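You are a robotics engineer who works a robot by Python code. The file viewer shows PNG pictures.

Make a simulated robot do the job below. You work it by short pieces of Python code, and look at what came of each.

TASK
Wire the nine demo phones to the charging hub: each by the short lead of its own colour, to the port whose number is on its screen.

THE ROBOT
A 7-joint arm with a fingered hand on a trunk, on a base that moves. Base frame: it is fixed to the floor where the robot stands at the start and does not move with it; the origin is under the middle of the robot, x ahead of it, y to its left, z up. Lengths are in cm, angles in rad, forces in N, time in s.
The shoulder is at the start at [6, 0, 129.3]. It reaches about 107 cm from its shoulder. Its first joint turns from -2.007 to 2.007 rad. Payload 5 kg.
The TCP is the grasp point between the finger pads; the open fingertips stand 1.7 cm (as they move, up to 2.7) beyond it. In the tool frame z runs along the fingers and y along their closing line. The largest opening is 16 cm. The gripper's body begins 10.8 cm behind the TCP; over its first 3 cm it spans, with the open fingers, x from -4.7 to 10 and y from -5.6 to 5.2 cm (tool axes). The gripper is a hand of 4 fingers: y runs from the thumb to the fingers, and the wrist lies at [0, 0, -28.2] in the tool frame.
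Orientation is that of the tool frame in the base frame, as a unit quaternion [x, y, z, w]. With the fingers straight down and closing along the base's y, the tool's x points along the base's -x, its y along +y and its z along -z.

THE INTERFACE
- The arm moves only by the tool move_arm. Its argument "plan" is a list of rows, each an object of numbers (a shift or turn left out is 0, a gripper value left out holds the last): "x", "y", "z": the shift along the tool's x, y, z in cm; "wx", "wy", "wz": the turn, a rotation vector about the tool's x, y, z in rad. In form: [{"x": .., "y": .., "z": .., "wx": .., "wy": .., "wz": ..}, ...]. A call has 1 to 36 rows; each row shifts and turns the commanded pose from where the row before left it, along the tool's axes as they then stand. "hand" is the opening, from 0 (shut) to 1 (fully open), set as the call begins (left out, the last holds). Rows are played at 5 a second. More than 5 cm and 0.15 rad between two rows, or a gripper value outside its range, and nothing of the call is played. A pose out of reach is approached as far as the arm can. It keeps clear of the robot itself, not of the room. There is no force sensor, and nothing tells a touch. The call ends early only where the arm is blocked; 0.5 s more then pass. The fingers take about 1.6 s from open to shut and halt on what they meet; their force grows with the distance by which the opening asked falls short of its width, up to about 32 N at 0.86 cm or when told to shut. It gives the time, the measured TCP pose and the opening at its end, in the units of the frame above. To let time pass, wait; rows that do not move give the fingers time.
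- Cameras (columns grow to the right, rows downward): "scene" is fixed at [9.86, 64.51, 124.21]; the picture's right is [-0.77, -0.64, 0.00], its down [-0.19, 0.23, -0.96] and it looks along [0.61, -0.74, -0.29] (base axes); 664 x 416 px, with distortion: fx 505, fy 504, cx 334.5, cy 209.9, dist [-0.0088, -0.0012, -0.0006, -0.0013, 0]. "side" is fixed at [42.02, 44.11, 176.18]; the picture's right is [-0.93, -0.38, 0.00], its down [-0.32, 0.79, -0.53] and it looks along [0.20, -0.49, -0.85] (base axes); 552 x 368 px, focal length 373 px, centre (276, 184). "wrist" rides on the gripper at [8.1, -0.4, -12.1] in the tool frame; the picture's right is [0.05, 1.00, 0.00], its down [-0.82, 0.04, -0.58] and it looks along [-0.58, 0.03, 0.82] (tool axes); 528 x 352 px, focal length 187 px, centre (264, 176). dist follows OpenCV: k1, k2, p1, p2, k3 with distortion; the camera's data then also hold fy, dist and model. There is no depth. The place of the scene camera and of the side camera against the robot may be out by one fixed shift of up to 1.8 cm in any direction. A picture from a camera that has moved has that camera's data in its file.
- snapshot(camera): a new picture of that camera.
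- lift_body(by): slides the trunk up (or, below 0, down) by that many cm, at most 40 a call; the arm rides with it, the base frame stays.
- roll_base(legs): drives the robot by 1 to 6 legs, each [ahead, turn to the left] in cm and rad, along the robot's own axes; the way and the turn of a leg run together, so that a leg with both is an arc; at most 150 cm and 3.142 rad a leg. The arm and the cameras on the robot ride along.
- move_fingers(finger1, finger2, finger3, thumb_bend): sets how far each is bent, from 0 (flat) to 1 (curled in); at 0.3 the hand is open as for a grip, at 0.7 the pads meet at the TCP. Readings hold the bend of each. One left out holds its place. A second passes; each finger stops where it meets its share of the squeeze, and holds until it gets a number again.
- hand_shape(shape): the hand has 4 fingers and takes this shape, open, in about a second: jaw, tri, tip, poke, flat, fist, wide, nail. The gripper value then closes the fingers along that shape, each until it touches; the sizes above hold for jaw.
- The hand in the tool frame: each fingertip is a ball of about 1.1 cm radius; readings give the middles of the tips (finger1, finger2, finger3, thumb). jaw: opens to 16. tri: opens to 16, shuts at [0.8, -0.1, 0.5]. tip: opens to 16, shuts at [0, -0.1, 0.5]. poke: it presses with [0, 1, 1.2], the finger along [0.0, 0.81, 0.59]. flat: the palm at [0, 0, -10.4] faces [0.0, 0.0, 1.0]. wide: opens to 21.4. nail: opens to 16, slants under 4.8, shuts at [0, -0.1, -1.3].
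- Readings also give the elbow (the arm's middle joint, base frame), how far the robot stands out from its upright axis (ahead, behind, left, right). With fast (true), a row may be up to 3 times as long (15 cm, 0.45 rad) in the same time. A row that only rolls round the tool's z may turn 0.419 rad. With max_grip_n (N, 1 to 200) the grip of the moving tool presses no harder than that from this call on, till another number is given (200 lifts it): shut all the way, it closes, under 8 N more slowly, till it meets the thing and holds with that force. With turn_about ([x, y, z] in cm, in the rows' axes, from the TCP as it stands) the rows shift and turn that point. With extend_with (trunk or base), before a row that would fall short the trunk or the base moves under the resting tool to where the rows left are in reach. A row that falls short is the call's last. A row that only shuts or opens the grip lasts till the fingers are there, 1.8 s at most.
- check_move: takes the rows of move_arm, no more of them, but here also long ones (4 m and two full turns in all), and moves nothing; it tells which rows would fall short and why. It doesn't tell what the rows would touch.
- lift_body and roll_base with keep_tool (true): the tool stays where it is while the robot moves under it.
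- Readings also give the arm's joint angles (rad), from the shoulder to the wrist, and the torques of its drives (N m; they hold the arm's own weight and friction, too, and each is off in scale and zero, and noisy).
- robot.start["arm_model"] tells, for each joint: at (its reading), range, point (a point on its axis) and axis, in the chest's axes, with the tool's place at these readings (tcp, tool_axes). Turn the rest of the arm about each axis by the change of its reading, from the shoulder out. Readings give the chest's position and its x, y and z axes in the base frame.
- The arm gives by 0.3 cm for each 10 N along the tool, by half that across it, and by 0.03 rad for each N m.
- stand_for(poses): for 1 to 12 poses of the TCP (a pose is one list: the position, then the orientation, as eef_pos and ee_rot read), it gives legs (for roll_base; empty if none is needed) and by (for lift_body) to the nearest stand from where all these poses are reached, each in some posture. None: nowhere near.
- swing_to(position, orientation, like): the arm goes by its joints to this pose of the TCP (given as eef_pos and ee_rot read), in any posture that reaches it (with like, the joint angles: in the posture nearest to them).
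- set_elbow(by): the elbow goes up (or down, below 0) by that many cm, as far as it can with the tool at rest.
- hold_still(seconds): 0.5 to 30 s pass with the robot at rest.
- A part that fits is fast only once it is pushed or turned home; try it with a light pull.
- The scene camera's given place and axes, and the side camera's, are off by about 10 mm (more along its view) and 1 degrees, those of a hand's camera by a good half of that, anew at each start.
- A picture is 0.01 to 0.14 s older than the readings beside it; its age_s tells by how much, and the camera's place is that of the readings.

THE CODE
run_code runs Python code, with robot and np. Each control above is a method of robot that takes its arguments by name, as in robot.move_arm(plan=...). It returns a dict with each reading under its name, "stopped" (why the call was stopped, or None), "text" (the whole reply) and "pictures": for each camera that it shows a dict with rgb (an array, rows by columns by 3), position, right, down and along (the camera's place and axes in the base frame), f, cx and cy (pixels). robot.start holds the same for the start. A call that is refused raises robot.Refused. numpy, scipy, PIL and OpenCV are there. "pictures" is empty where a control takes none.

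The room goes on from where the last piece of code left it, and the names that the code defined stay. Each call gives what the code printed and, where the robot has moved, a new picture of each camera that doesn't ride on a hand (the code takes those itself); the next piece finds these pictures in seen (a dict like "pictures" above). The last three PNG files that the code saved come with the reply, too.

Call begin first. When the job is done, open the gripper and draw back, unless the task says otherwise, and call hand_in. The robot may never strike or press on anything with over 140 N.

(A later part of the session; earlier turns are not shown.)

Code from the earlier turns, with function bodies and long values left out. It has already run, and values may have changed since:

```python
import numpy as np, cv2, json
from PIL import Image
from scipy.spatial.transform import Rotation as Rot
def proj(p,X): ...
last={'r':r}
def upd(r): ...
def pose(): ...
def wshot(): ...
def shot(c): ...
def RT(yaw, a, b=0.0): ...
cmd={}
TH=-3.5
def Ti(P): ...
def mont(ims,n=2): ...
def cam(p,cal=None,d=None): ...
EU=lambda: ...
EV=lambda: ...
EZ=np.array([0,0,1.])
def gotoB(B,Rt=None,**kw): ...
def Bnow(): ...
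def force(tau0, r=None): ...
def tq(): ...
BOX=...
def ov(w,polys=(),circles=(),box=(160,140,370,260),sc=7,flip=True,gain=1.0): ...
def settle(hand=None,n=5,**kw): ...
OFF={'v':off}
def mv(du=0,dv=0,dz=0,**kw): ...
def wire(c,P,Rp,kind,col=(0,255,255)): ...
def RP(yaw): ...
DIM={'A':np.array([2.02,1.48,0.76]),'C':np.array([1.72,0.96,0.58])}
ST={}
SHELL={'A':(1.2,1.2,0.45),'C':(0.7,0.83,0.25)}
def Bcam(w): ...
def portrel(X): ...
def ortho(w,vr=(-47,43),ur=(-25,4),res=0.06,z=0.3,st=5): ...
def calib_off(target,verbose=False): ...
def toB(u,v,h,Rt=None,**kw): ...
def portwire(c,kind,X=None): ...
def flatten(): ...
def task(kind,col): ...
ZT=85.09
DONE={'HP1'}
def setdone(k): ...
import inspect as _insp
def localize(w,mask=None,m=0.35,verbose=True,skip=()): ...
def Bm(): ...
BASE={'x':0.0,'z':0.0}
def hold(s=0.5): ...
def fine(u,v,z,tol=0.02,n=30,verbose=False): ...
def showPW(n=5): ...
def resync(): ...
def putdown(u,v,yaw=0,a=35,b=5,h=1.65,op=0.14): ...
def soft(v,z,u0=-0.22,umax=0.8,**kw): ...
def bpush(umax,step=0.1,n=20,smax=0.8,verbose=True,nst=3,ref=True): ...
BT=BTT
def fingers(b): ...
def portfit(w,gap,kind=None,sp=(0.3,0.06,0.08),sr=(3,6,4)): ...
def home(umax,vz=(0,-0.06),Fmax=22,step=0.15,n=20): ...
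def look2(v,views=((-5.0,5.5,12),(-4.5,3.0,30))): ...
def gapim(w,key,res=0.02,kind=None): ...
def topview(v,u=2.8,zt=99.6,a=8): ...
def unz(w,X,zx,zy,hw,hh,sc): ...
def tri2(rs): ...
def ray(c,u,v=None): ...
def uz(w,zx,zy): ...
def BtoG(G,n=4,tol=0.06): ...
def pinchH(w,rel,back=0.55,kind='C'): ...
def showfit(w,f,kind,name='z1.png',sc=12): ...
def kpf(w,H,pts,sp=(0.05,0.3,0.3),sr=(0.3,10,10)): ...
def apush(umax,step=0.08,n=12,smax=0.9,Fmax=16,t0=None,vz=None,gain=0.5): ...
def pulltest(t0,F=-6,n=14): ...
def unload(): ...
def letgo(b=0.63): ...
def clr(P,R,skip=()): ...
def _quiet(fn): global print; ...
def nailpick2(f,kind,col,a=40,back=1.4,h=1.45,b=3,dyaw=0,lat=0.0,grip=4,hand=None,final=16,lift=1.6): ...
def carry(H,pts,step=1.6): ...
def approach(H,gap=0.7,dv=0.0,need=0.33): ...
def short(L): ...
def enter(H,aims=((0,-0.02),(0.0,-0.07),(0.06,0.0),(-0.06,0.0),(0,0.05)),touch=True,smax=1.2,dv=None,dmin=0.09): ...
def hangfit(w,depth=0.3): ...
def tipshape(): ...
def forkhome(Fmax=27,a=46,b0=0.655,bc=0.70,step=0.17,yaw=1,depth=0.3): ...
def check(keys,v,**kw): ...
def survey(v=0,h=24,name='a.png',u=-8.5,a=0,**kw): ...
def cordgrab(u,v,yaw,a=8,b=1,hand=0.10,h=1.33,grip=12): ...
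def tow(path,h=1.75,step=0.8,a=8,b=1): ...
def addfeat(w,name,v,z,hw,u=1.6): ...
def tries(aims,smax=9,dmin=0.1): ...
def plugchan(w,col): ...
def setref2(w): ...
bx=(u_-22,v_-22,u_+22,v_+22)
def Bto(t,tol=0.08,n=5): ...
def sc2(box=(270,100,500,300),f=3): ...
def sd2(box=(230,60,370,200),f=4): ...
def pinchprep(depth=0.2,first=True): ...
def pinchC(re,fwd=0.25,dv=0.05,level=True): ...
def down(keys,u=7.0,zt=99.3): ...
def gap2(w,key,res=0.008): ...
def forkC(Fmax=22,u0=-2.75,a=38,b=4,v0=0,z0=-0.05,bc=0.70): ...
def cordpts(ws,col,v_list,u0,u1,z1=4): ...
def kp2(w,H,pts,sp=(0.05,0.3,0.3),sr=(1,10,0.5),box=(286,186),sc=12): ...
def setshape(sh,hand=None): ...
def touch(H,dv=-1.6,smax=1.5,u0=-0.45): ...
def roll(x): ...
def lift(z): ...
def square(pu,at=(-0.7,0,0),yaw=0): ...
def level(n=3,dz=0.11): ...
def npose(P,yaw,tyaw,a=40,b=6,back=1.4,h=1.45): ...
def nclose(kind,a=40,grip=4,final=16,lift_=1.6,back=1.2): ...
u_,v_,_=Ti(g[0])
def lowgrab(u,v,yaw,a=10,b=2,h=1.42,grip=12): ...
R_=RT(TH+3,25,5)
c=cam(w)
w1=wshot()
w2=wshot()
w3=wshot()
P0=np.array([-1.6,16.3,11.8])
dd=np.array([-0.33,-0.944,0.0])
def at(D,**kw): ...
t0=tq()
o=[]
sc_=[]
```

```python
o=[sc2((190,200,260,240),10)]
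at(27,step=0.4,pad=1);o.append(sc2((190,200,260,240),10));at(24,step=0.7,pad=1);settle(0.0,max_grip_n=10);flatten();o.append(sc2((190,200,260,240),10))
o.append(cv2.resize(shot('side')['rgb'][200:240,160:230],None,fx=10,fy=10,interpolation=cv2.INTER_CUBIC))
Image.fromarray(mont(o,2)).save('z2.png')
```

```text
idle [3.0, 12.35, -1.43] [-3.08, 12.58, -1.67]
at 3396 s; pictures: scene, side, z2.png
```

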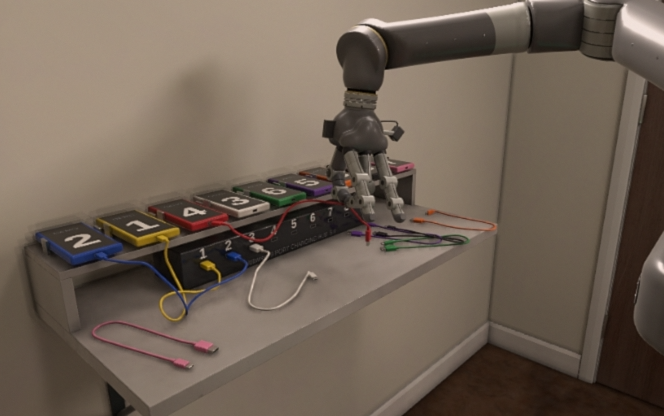

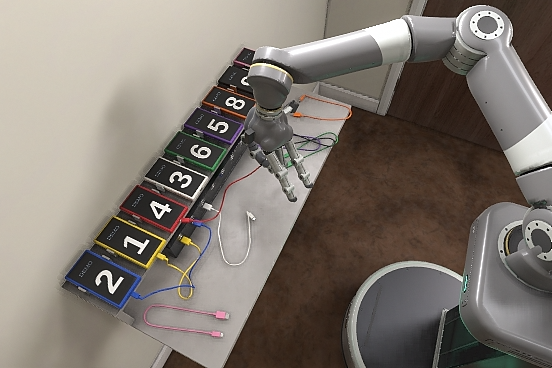

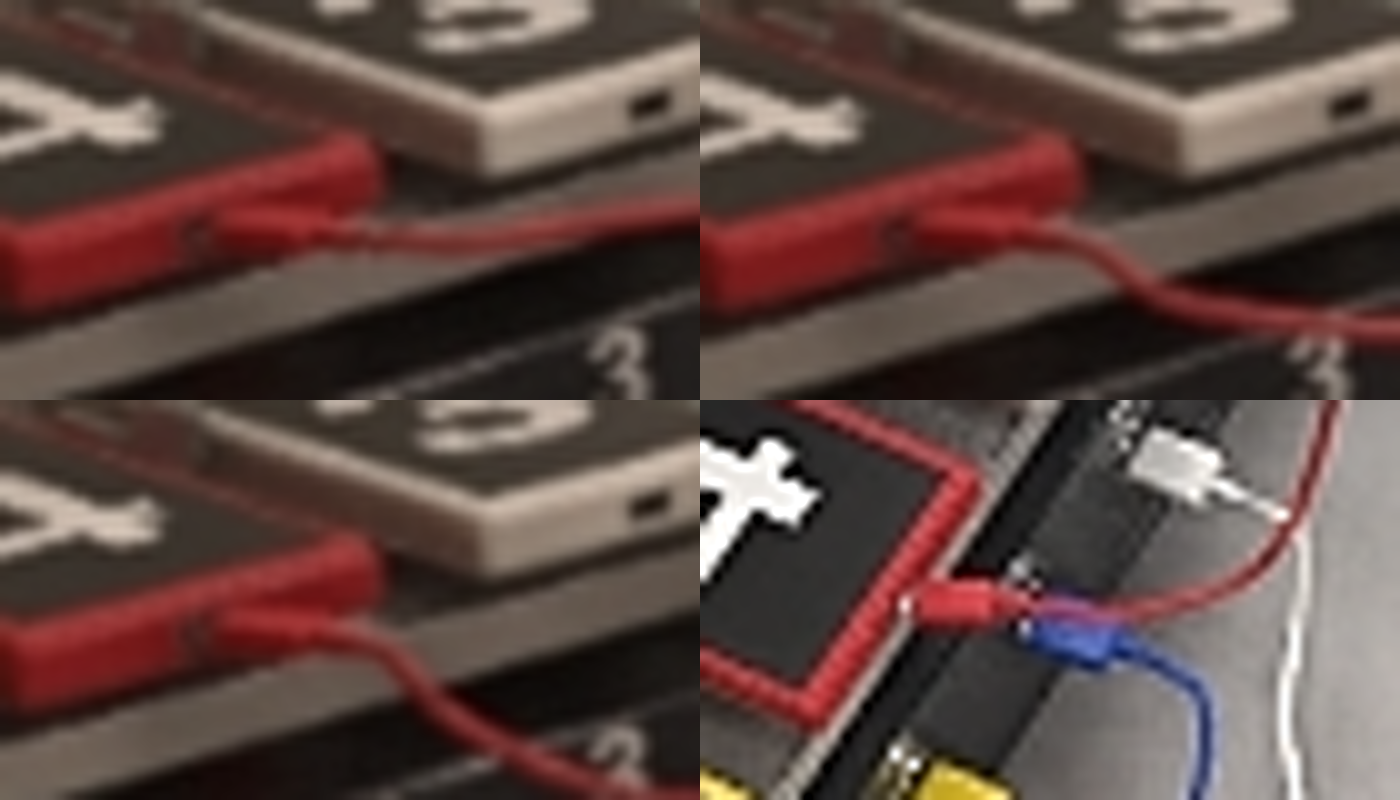

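```python
o=[]
toB(-15.0,-1.0,11,RT(TH+85,8,1),step=1.0);
for u,v,h in [(-14.8,-0.5,9),(-13.5,-0.3,7.6),(-12,0,6.3),(-10.6,0.3,5.0)]:
    toB(u,v,h,step=0.6,pad=1);o.append(wshot())
Image.fromarray(mont([ov(x,box=(230,30,350,200),sc=3,gain=1.3) for x in o],4)).save('a.png')
Image.fromarray(sc2((200,190,400,320),5)).save('z2.png')
```

```text
at 3402 s; pictures: scene, side, a.png, z2.png
```

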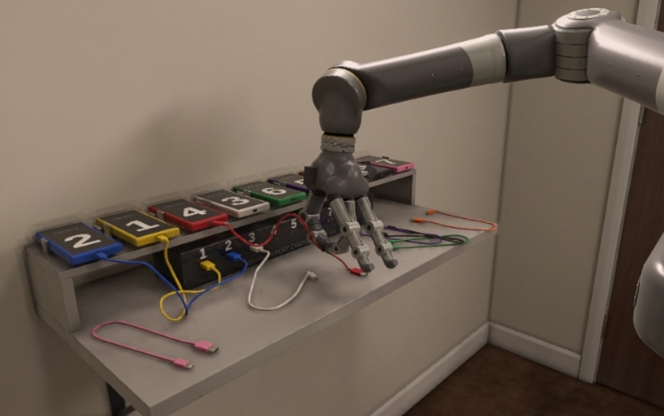

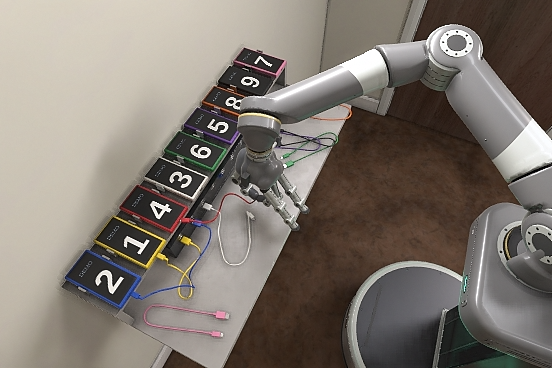

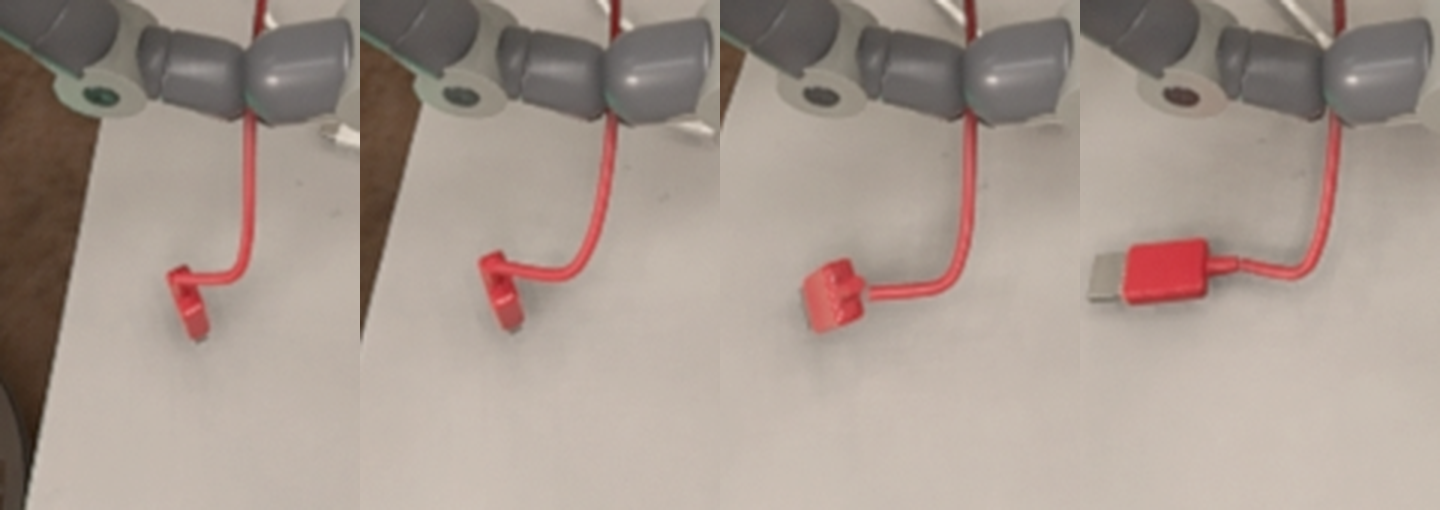

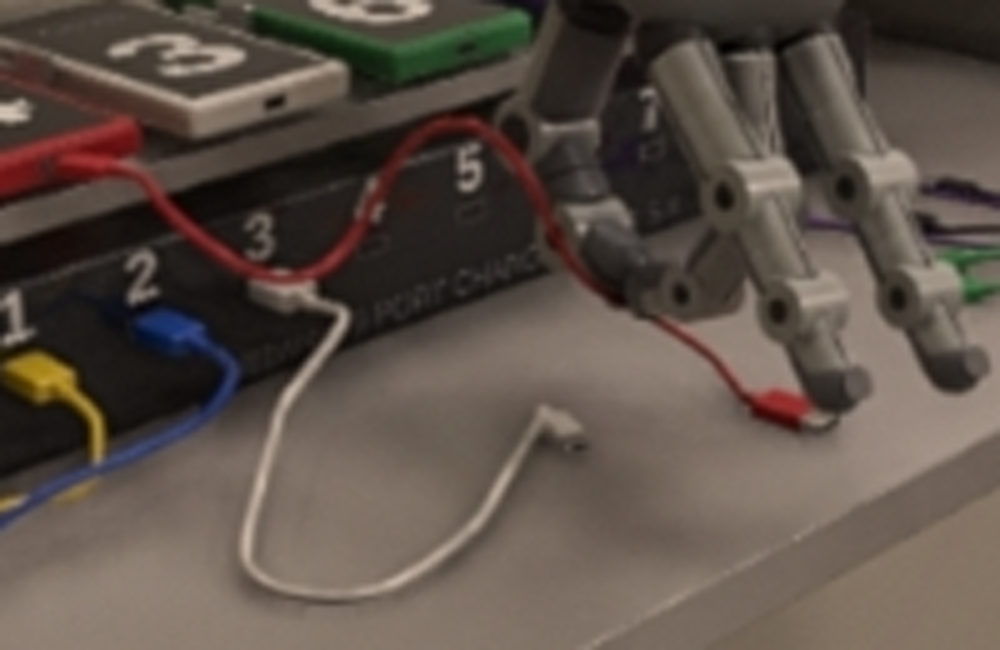

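```python
o=[]
toB(-10.6,1.0,3.3,step=0.6,pad=1);o.append(wshot())
settle(0.08,max_grip_n=14);flatten();o.append(wshot())
toB(-10.8,-2,5.5,step=1,pad=1);hold();w=calib_off(None);o.append(w)
Image.fromarray(mont([ov(x,box=(210,30,370,220),sc=3,gain=1.3) for x in o],3)).save('a.png')
Image.fromarray(ortho(w,vr=(-12,8),ur=(-22,-6),res=0.025,st=2)).save('z1.png')
Image.fromarray(sc2((200,190,400,320),5)).save('z2.png')
```

```text
idle [2.96, 12.31, -1.27] [-3.03, 12.65, -1.74]
at 3409 s; pictures: scene, side, a.png, z1.png, z2.png
```

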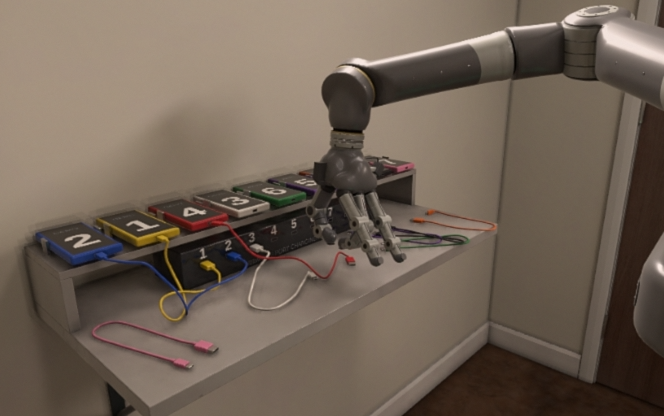

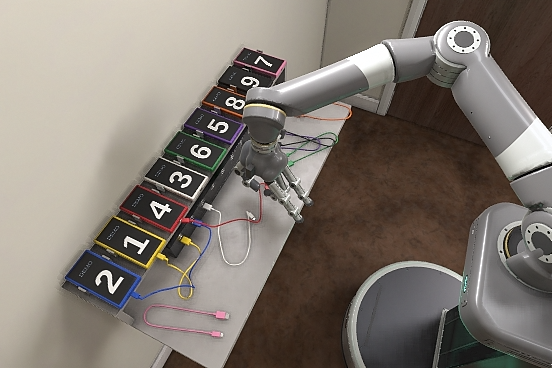

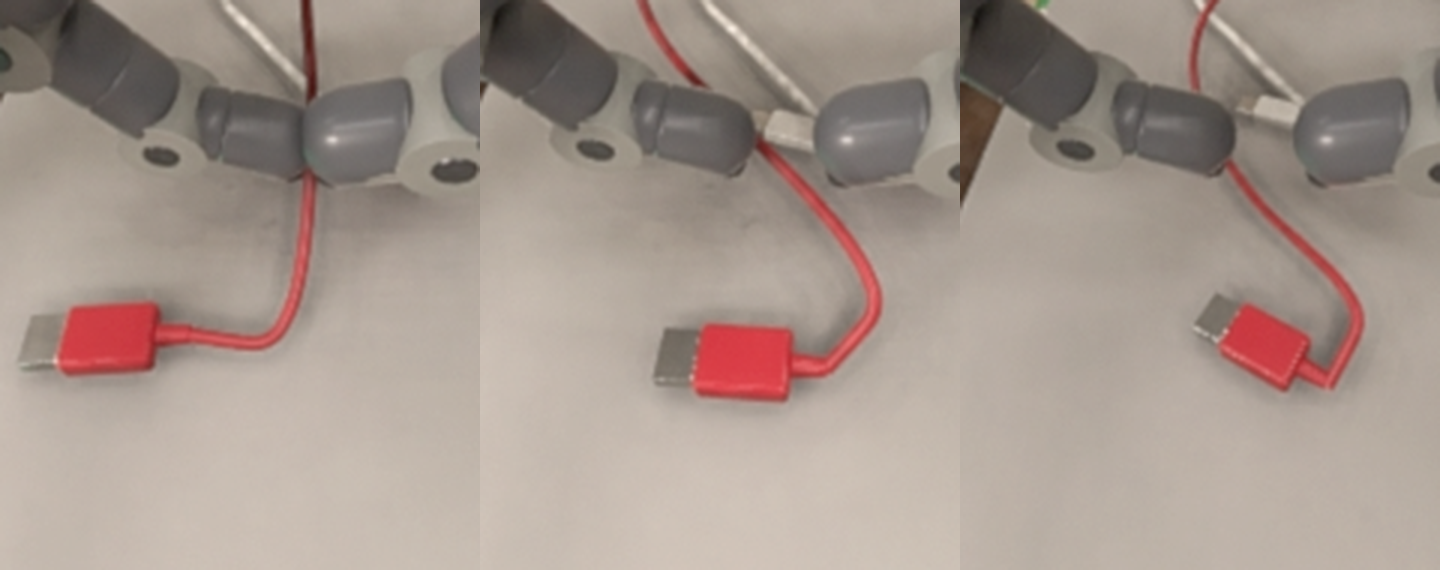

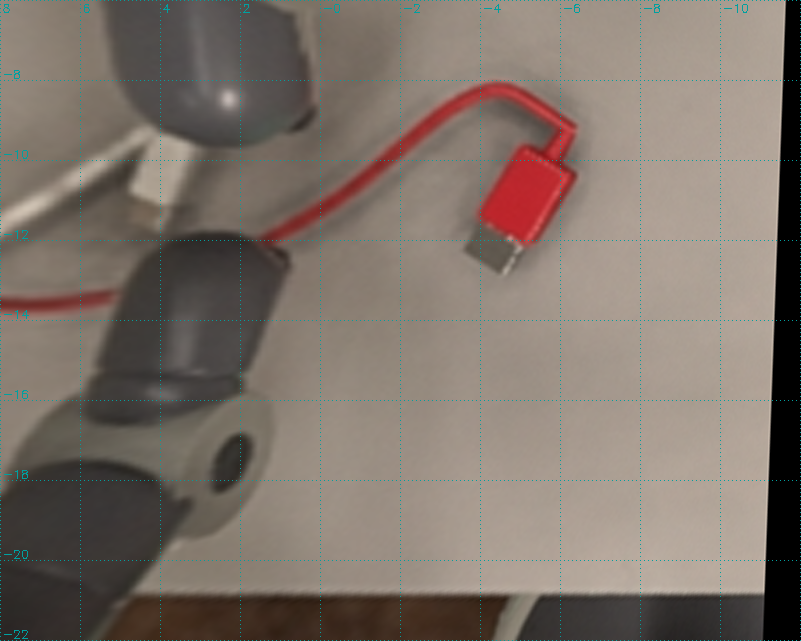

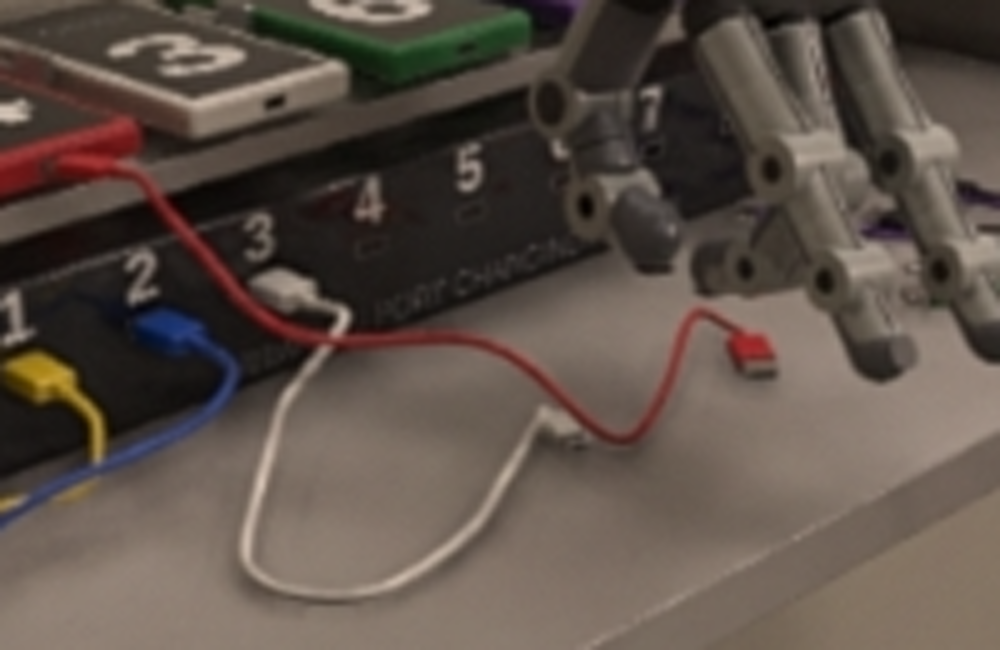

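```python
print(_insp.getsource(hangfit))
toB(-12,-2,16,step=2);toB(-14,5,18,RT(TH,25,4),step=2,rstep=0.12)
DONE.discard('Pred');BOX.pop('plug Pred',None);task('C','red')
upd(robot.move_arm(plan=[{}],max_grip_n=32));setshape('tip',0.14);flatten()
R_=RT(TH+1,38,4);print(clr(ST['port']+(-1.4)*EU()-R_.apply(BT),R_))
gotoB(ST['port']+(-8)*EU()+5*EZ,R_,step=2,pad=1)
gotoB(ST['port']+(-3.8)*EU()+2.2*EZ-0.5*EV(),R_,step=1.5,pad=1);hold();w=calib_off(None);localize(w,skip=ST['skip'],verbose=False);c=cam(w)
u_,v_=np.int32(proj(c,ST['port']));bx=(u_-35,v_-30,u_+25,v_+25)
Image.fromarray(mont([ov(w,[],box=bx,sc=10,gain=1.7),ov(w,portwire(c,ST['kind']),box=bx,sc=10,gain=1.7)],2)).save('z1.png');print(w.get('ob'),portrel(Bcam(w)))
```

```text
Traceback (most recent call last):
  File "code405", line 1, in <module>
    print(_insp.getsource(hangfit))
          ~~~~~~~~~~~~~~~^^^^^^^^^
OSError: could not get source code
at 3409 s; pictures: none, as the robot has not moved
```

```python
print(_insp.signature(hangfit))
toB(-12,-2,16,step=2);toB(-14,5,18,RT(TH,25,4),step=2,rstep=0.12)
DONE.discard('Pred');BOX.pop('plug Pred',None);task('C','red')
upd(robot.move_arm(plan=[{}],max_grip_n=32));setshape('tip',0.14);flatten()
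R_=RT(TH+1,38,4);print(clr(ST['port']+(-1.4)*EU()-R_.apply(BT),R_))
gotoB(ST['port']+(-8)*EU()+5*EZ,R_,step=2,pad=1)
gotoB(ST['port']+(-3.8)*EU()+2.2*EZ-0.5*EV(),R_,step=1.5,pad=1);hold();w=calib_off(None);localize(w,skip=ST['skip'],verbose=False);c=cam(w)
u_,v_=np.int32(proj(c,ST['port']));bx=(u_-35,v_-30,u_+25,v_+25)
Image.fromarray(mont([ov(w,[],box=bx,sc=10,gain=1.7),ov(w,portwire(c,ST['kind']),box=bx,sc=10,gain=1.7)],2)).save('z1.png');print(w.get('ob'),portrel(Bcam(w)))
```

```text
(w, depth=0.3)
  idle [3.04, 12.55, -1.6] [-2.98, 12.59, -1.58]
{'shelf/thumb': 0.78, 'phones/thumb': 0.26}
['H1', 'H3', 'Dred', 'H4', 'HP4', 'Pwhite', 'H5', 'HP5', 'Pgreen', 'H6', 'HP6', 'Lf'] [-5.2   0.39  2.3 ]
at 3427 s; pictures: scene, side, z1.png
```

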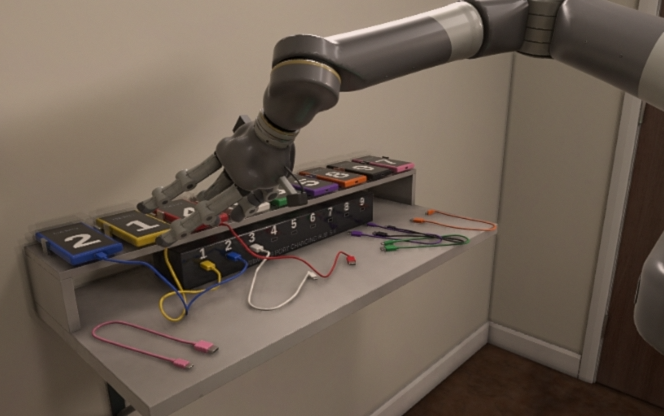

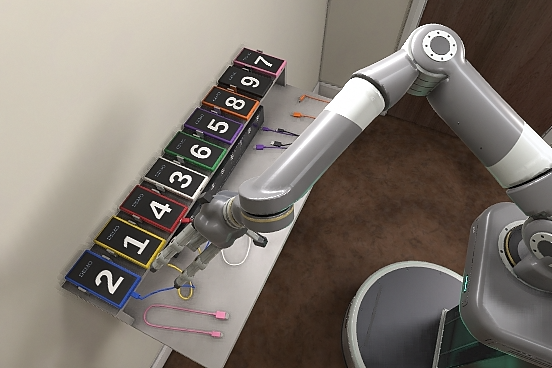

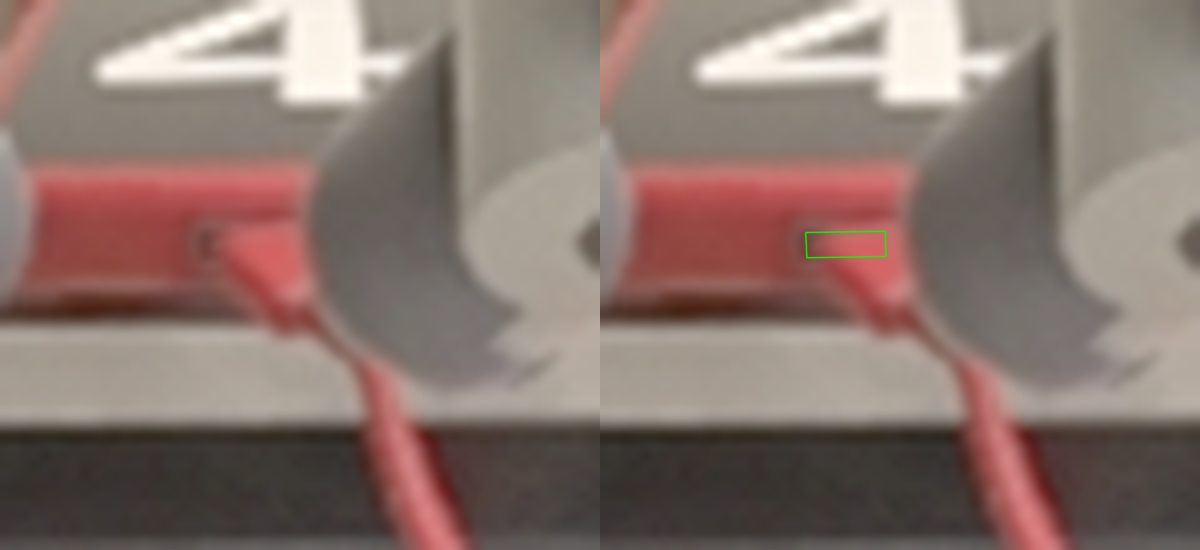

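```python
w=Bto(np.array([-3.2,-0.75,2.2]),tol=0.15,n=3);c=cam(w)
u_,v_=np.int32(proj(c,ST['port']));bx=(u_-35,v_-30,u_+25,v_+25)
def Cpose(yaw,pitch,depth,dv=0):
    Rq=RP(yaw)*Rot.from_euler('y',pitch,degrees=True);return ST['port']+dv*EV()+Rq.apply([depth-SHELL['C'][0]-DIM['C'][0]/2,0,0]),Rq
P,Rq=Cpose(27,0,0.5)
Image.fromarray(mont([ov(w,[],box=bx,sc=10,gain=1.7),ov(w,portwire(c,ST['kind'])+wire(c,P,Rq,'C'),box=bx,sc=10,gain=1.7)],2)).save('z1.png');print(w.get('ob'),portrel(Bcam(w)),w['tips'])
```

```text
B [-3.23 -0.89  2.21] ['H1', 'H2', 'H3', 'Dred', 'H4', 'HP4', 'Pwhite', 'H5', 'HP5', 'Pgreen', 'Dgreen', 'H6', 'HP6']
['H1', 'H2', 'H3', 'Dred', 'H4', 'HP4', 'Pwhite', 'H5', 'HP5', 'Pgreen', 'Dgreen', 'H6', 'HP6'] [-3.23 -0.89  2.21] [[ 3.04 12.55 -1.6 ]
 [-0.03  2.14  0.59]
 [-2.98 12.59 -1.58]
 [-0.03 -2.37  0.38]]
at 3429 s; pictures: scene, side, z1.png
```

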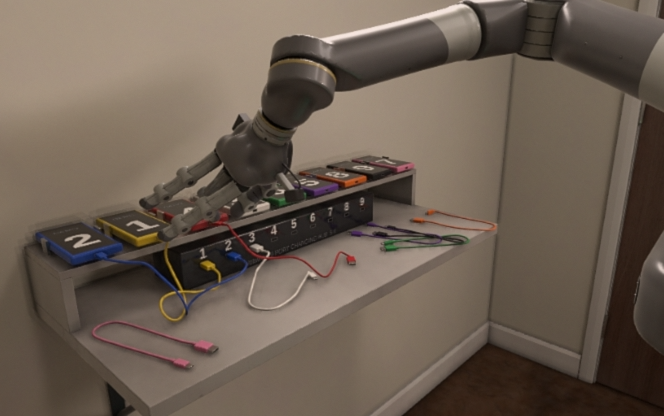

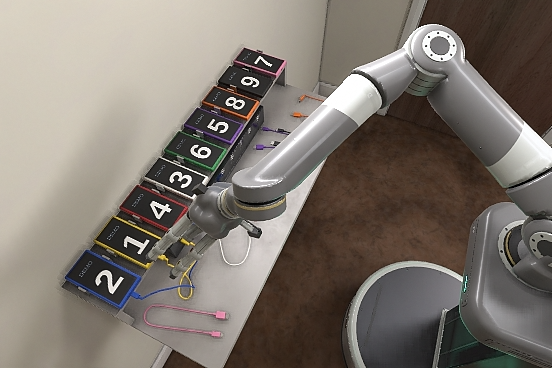

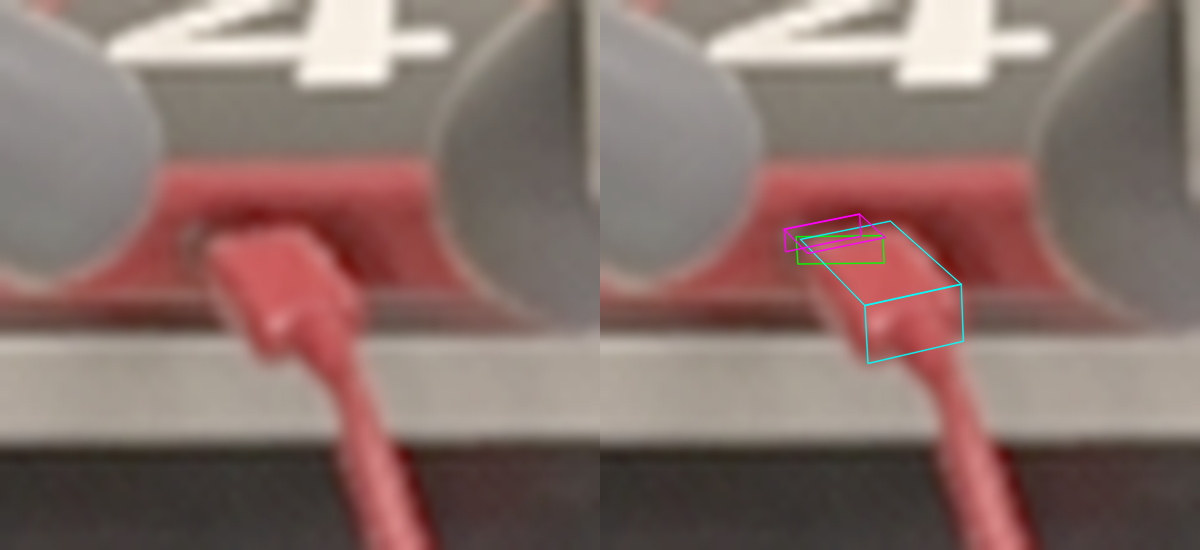

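```python
t=np.array([-1.7,-0.82,0.0]);Bto(t+[-0.45,0,1.2],tol=0.2,n=2);w=Bto(t,tol=0.07);o=[w]
r=settle(0.0,max_grip_n=5,n=8);flatten();w=wshot();localize(w,skip=ST['skip'],verbose=False);o.append(w);b=portrel(Bcam(w));print('  soft',b.round(2),'gap %.2f'%(r['fingertips'][1][1]-r['fingertips'][3][1]))
t0=tq()
for i in range(8):
    if b[1]>-0.03: break
    dv=min(0.18,0.05-b[1]);mv(dv*b[1]/1.8*0.7,dv,np.clip(-0.5*b[2]-0.02,-0.05,0.05),check=False);w=wshot();localize(w,skip=ST['skip'],verbose=False);b=portrel(Bcam(w));F=force(t0);o.append(w);print(b.round(2),F.round(1))
    if np.abs(F).max()>9: break
Image.fromarray(mont([ov(x,portwire(cam(x),'C'),box=(242,144,288,194),sc=6,gain=1.7) for x in o],4)).save('a.png')
```

```text
B [-2.06 -0.82  1.1 ] ['H1', 'H2', 'H3', 'Dred', 'H4', 'HP4', 'Pwhite', 'H5', 'HP5', 'Pgreen', 'Dgreen', 'HP6']
  B [-1.75 -0.78 -0.02] ['H1', 'H2', 'H3', 'Dred', 'H4', 'HP4', 'Pwhite', 'H5', 'HP5', 'Pgreen']
  idle [2.99, 12.22, -1.38] [-2.98, 12.29, -1.26]
  soft [-1.84 -0.67  0.  ] gap 3.07
[-1.84 -0.64 -0.01] [-0.1  1.3 -0.9]
[-1.88 -0.31 -0.  ] [0.6 2.  0.4]
[-1.88 -0.25  0.03] [-0.6  1.7  0.5]
[-1.97  0.02 -0.02] [-1.3  2.3 -0.1]
at 3441 s; pictures: scene, side, a.png
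```

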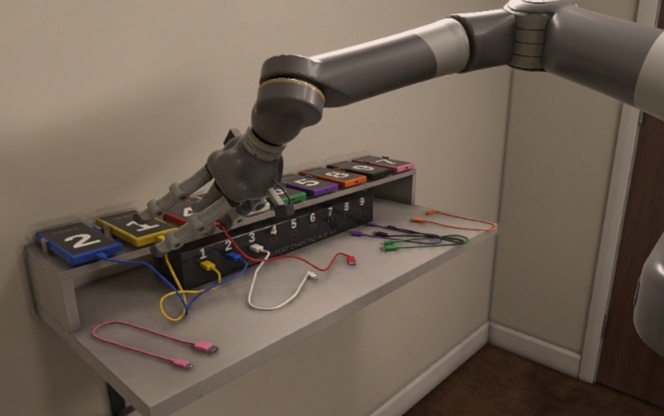

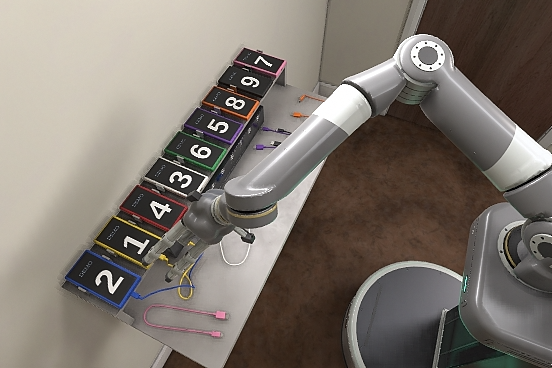

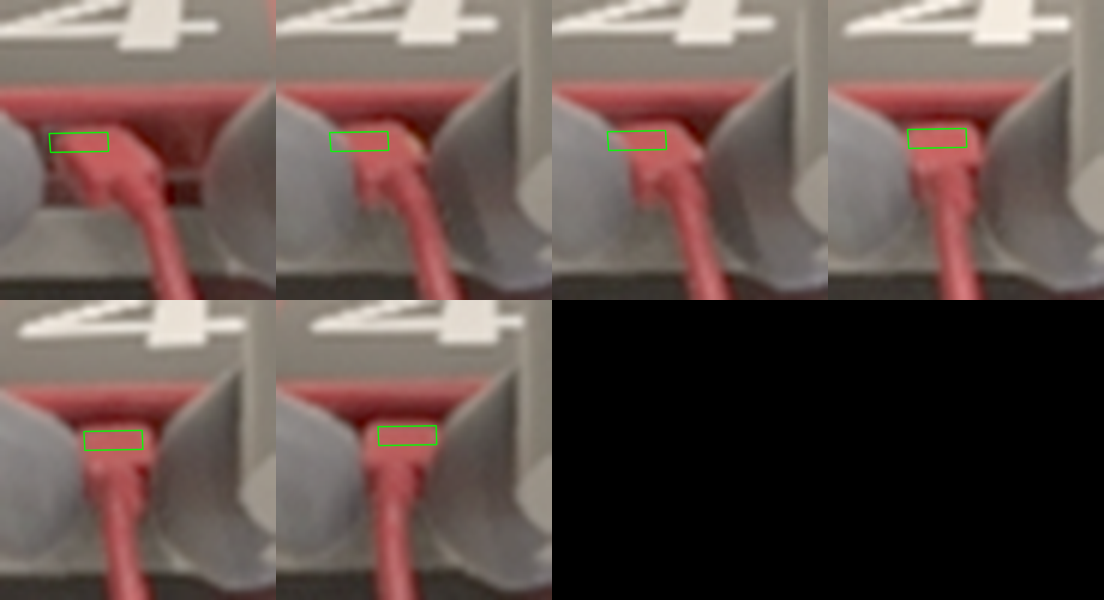

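```python
mv(0,-0.06,0,check=False)
r=settle(0.0,max_grip_n=30);flatten();w=wshot();localize(w,skip=ST['skip'],verbose=False);print('  firm',portrel(Bcam(w)).round(2),'gap %.2f'%(w['tips'][1][1]-w['tips'][3][1]))
why,L=home(-1.15,vz=(-0.07,-0.08),Fmax=19,step=0.12)
```

```text
idle [2.98, 11.16, -0.44] [-2.98, 12.58, -1.62]
  firm [-1.94 -0.07 -0.02] gap 2.83
   force [-1.92 -0.06 -0.03|3 0 -2|2.83] [-1.87 -0.07 -0.04|5 1 -0|2.83] [-1.88 -0.04 -0.04|7 1 -0|2.83] [-1.87 -0.08 0.06|8 1 -0|2.83] [-1.77 -0.06 -0.06|8 1 1|2.83] [-1.65 -0.05 -0.09|7 -1 2|2.83] [-1.60 -0.04 -0.04|10 -0 0|2.83] [-1.51 -0.06 -0.08|8 -1 1|2.83] [-1.47 -0.06 -0.12|11 0 0|2.83] [-1.30 -0.08 -0.08|7 -2 3|2.83] [-1.24 -0.07 -0.15|12 0 0|2.83] [-1.24 -0.03 -0.13|14 -0 4|2.73] [-1.22 -0.01 -0.14|19 -0 3|2.73]
at 3456 s; pictures: scene, side, a.png
```

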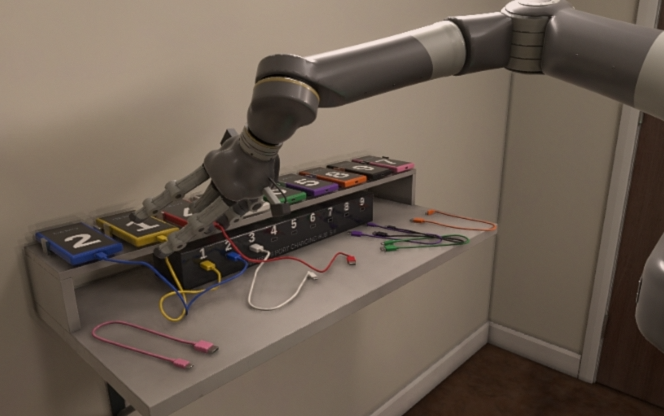

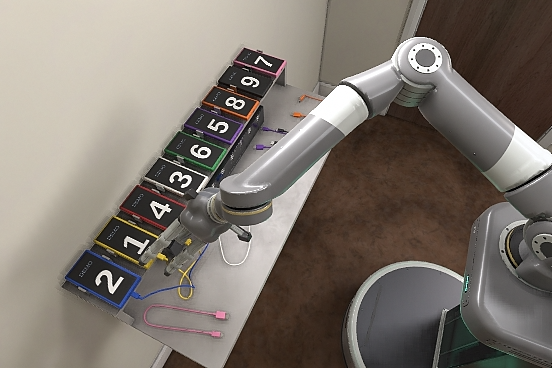

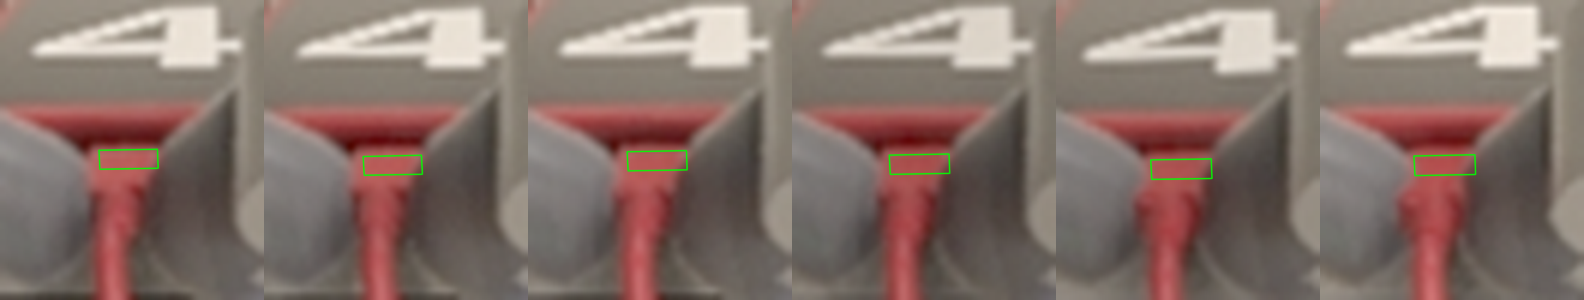

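```python
def finalC(B0=-2.1,Fmax=19,vz=(-0.05,-0.06),umax=-1.45):
    mv(-0.45,0,0,check=False);unload();settle(0.09,max_grip_n=32);flatten();Bto(np.array([B0,vz[0],vz[1]+0.02]),tol=0.06)
    r=settle(0.0,max_grip_n=32);flatten();w=wshot();localize(w,skip=ST['skip'],verbose=False);print('  firm',portrel(Bcam(w)).round(2),'gap %.2f'%(w['tips'][1][1]-w['tips'][3][1]))
    return home(umax,vz=vz,Fmax=Fmax,step=0.12)
why,L=finalC()
```

```text
idle [3.04, 11.86, -0.85] [-2.98, 12.58, -1.62]
  B [-2.12 -0.04 -0.08] ['H1', 'H2', 'H3', 'HP4', 'H5', 'HP5', 'Pgreen']
  idle [3.0, 12.33, -1.42] [-3.04, 12.32, -1.37]
  firm [-2.11 -0.02 -0.1 ] gap 2.81
   far [-2.06 -0.02 -0.14|1 -1 3|2.83] [-2.03 -0.02 -0.10|5 0 2|2.83] [-1.99 -0.01 -0.10|6 0 3|2.83] [-1.99 -0.02 0.02|9 1 2|2.79] [-1.97 -0.01 0.02|10 -0 3|2.79] [-1.92 -0.01 0.02|12 -1 2|2.79] [-1.87 -0.03 0.00|11 -1 1|2.79] [-1.69 -0.01 -0.07|12 -0 1|2.79] [-1.51 -0.02 -0.07|11 -1 2|2.79] [-1.44 -0.02 -0.08|13 -1 0|2.79]
at 3472 s; pictures: scene, side, a.png
```

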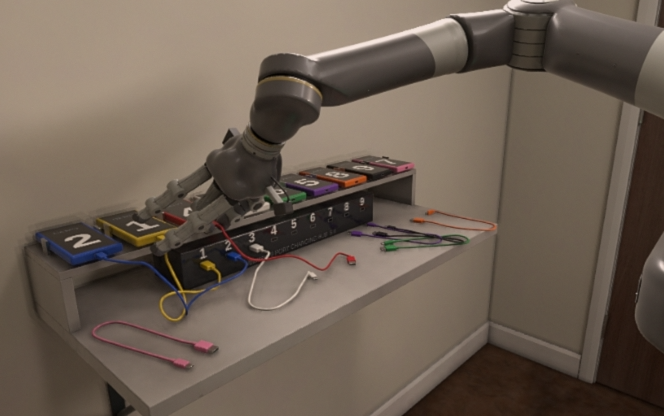

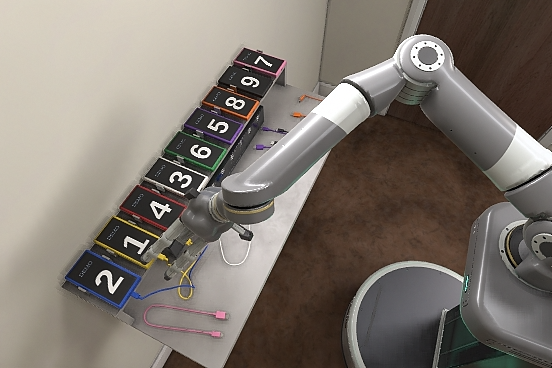

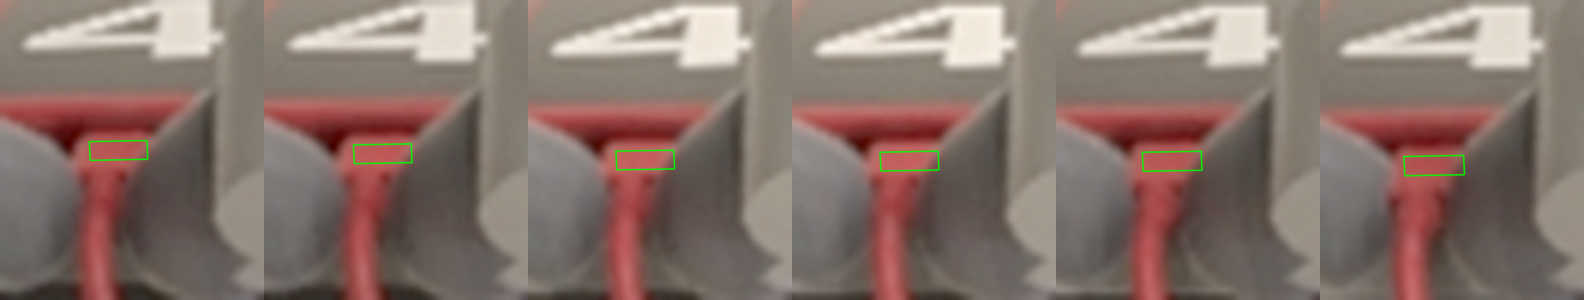

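```python
mv(-0.35,0,0,check=False);letgo();roll(9);down(['Pred'],u=6.5)
Image.fromarray(gap2(ST['dv']['Pred'],'Pred')).save('z2.png')
w=ST['dv']['Pred'];Image.fromarray(ov(w,box=(180,30,350,170),sc=5,gain=1.3)).save('a.png')
```

```text
STOPPED: stopped in leg 1: the robot was blocked (the scanner: something stands in an arm's way); the commanded pose is now the measured one
Pred ['Dwhite']
at 3486 s; pictures: scene, side, z1.png, z2.png, a.png
```

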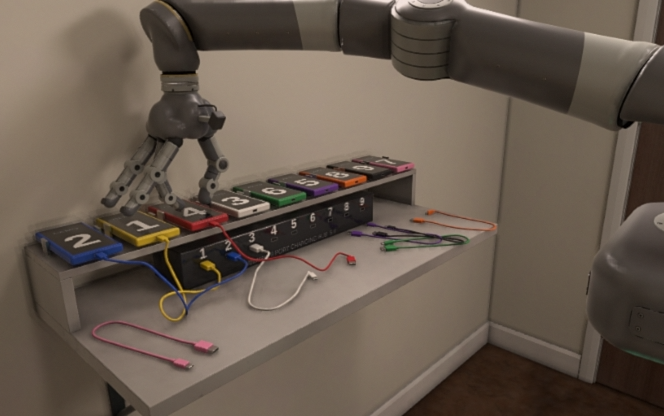

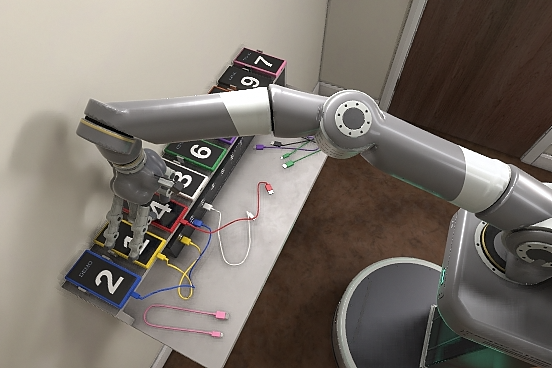

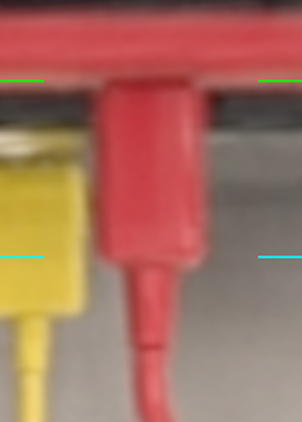

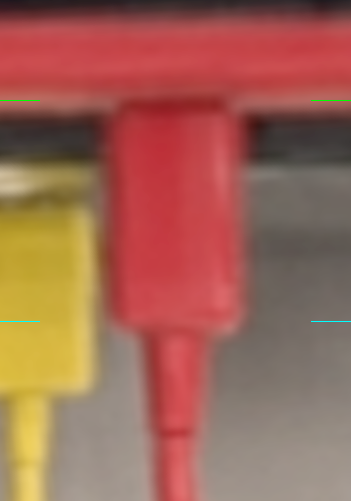

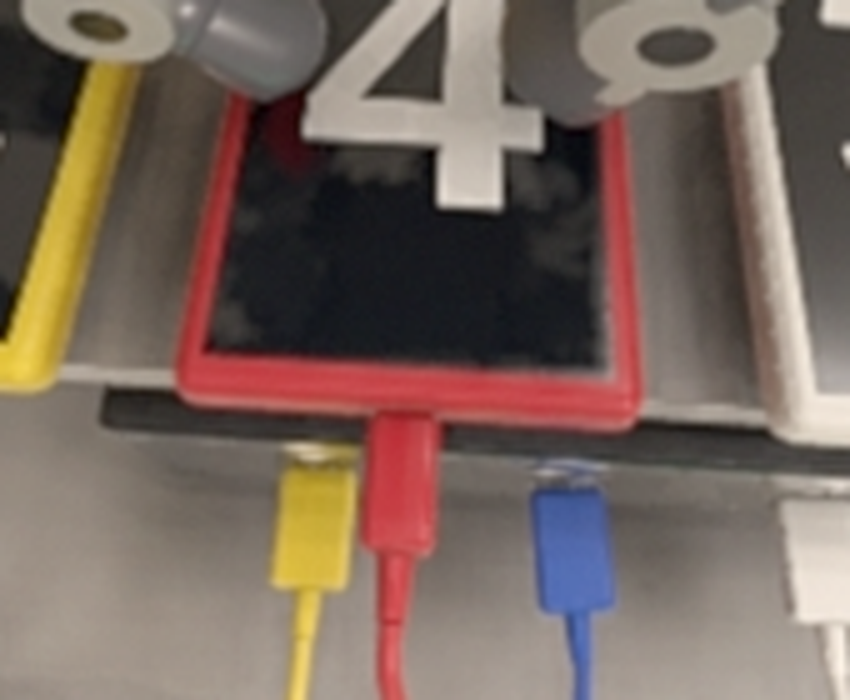

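```python
setdone('Pred');r=last['r'];print({k:v for k,v in r.items() if k not in('pictures','text')});print(BASE);print(robot.start['text'][:1500] if 'text' in robot.start else '')
```

```text
{'stopped': None, 'clock': 3486.0, 'eef_pos': [83.7, 16.02, 99.19], 'ee_rot': [0.03, 1.0, -0.001, 0.0], 'gripper_width': 14.06, 'shape': 'fingers', 'bend': [0.01, 0.63, 0.0, 0.63], 'fingertips': [[3.03, 12.45, -1.39], [-0.06, 2.44, 0.59], [-2.98, 12.64, -1.71], [-0.03, -2.7, 0.38]], 'joint angles': [0.098, 1.276, 1.185, 0.67, -1.709, 1.916, -1.618], 'joint torques': [1.11, -36.92, 7.0, -5.41, 0.06, -0.03, -0.12], 'elbow': [47.62, -0.05, 125.38], 'trunk travel left (down, up)': [-76.5, 22.5], 'robot x, y, heading': [3.91, 0.0, -0.006], 'stands out': [84.9, 30.2, 34.5, 34.5], 'chest position': [4.12, 0.08, 115.52], 'chest axes': [[1.0, -0.002, -0.0001], [0.002, 1.0, -0.0001], [0.0001, 0.0001, 1.0]]}
{'x': np.float64(9.0), 'z': np.float64(-0.14692008558846342)}
clock: 0.0
eef_pos: [40.28, -32.29, 124.99]
ee_rot: [0.0, 1.0, 0.0, 0.0]
gripper_width: 15.99
shape: jaw
bend: [0.3, 0.3, 0.3, 0.3]
fingertips: [[2.97, 8.88, 0.61], [0.04, 8.99, 0.64], [-3.01, 9.02, 0.65], [-0.06, -9.21, 0.34]]
joint angles: [1.454, 0.216, 0.789, 1.864, -0.545, 1.332, -2.55]
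joint torques: [1.35, -16.02, 1.82, -11.6, 0.03, -0.02, -0.06]
elbow: [10.24, -10.52, 166.62]
trunk travel left (down, up): [-90.2, 8.8]
robot x, y, heading: [-0.04, -0.21, 0.001]
stands out: [46.9, 30.2, 34.5, 43.2]
chest position: [0.08, -0.01, 129.32]
chest axes: [[1.0, 0.0, 0.0], [0.0, 1.0, 0.0], [0.0, 0.0, 1.0]]
at 3486 s; pictures: none, as the robot has not moved
```

```python
def basex(): return float(last['r']['chest position'][0])
def safe(v=None,h=17,u=-14,R=None):
    b=Ti(Bnow());mv(0,0,min(3,max(0,ZT+h-b[2])),step=1.5,check=False) if b[0]>-1 else None
    b=Ti(Bnow())
    if b[2]<ZT+h-1 and b[0]>-7: toB(-8,b[1],b[2]-ZT+2,step=1.5)
    b=Ti(Bnow());toB(min(b[0],u) if b[2]<ZT+12 else u,b[1],max(h,b[2]-ZT),step=2.5)
    if v is not None or R is not None: toB(u,b[1] if v is None else v,h,R,step=3,rstep=0.14)
def baseto(x):
    d=x-basex()
    if abs(d)>0.15: roll(d)
    BASE['x']=basex()
def topcheck(keys,u=6.5):
    safe(h=17,u=-14,R=RT(TH,0));baseto(9);down(keys,u=u)
    Image.fromarray(np.hstack([gap2(ST['dv'][k],k) for k in keys])).save('z1.png');safe();baseto(0)
cmd['P'],cmd['R']=pose();OFF['v']=np.zeros(3)
safe();baseto(0);print(BASE,Ti(Bnow())-[0,0,ZT])
setshape('nail',0.10);flatten()
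toB(-14,-3,17,RT(TH-120,8,2),step=3,rstep=0.14);toB(-11,-3,15,RT(TH-233,8,2),step=3,rstep=0.14)
toB(-9.5,-2.6,5,step=1.5,pad=1);hold();w=calib_off(None);print(w.get('ob'),OFF['v'])
Image.fromarray(ov(w,box=(170,60,360,230),sc=5,gain=1.3)).save('a.png')
Image.fromarray(ortho(w,vr=(-12,8),ur=(-20,-4),res=0.025,st=2)).save('z1.png')
```

```text
{'x': 0.15, 'z': np.float64(-0.14692008558846342)} [-18.09  16.22  17.14]
  idle [2.99, 12.62, -1.64] [-2.99, 12.59, -1.54]
None [-0.02  0.16  0.05]
at 3509 s; pictures: scene, side, a.png, z1.png
```

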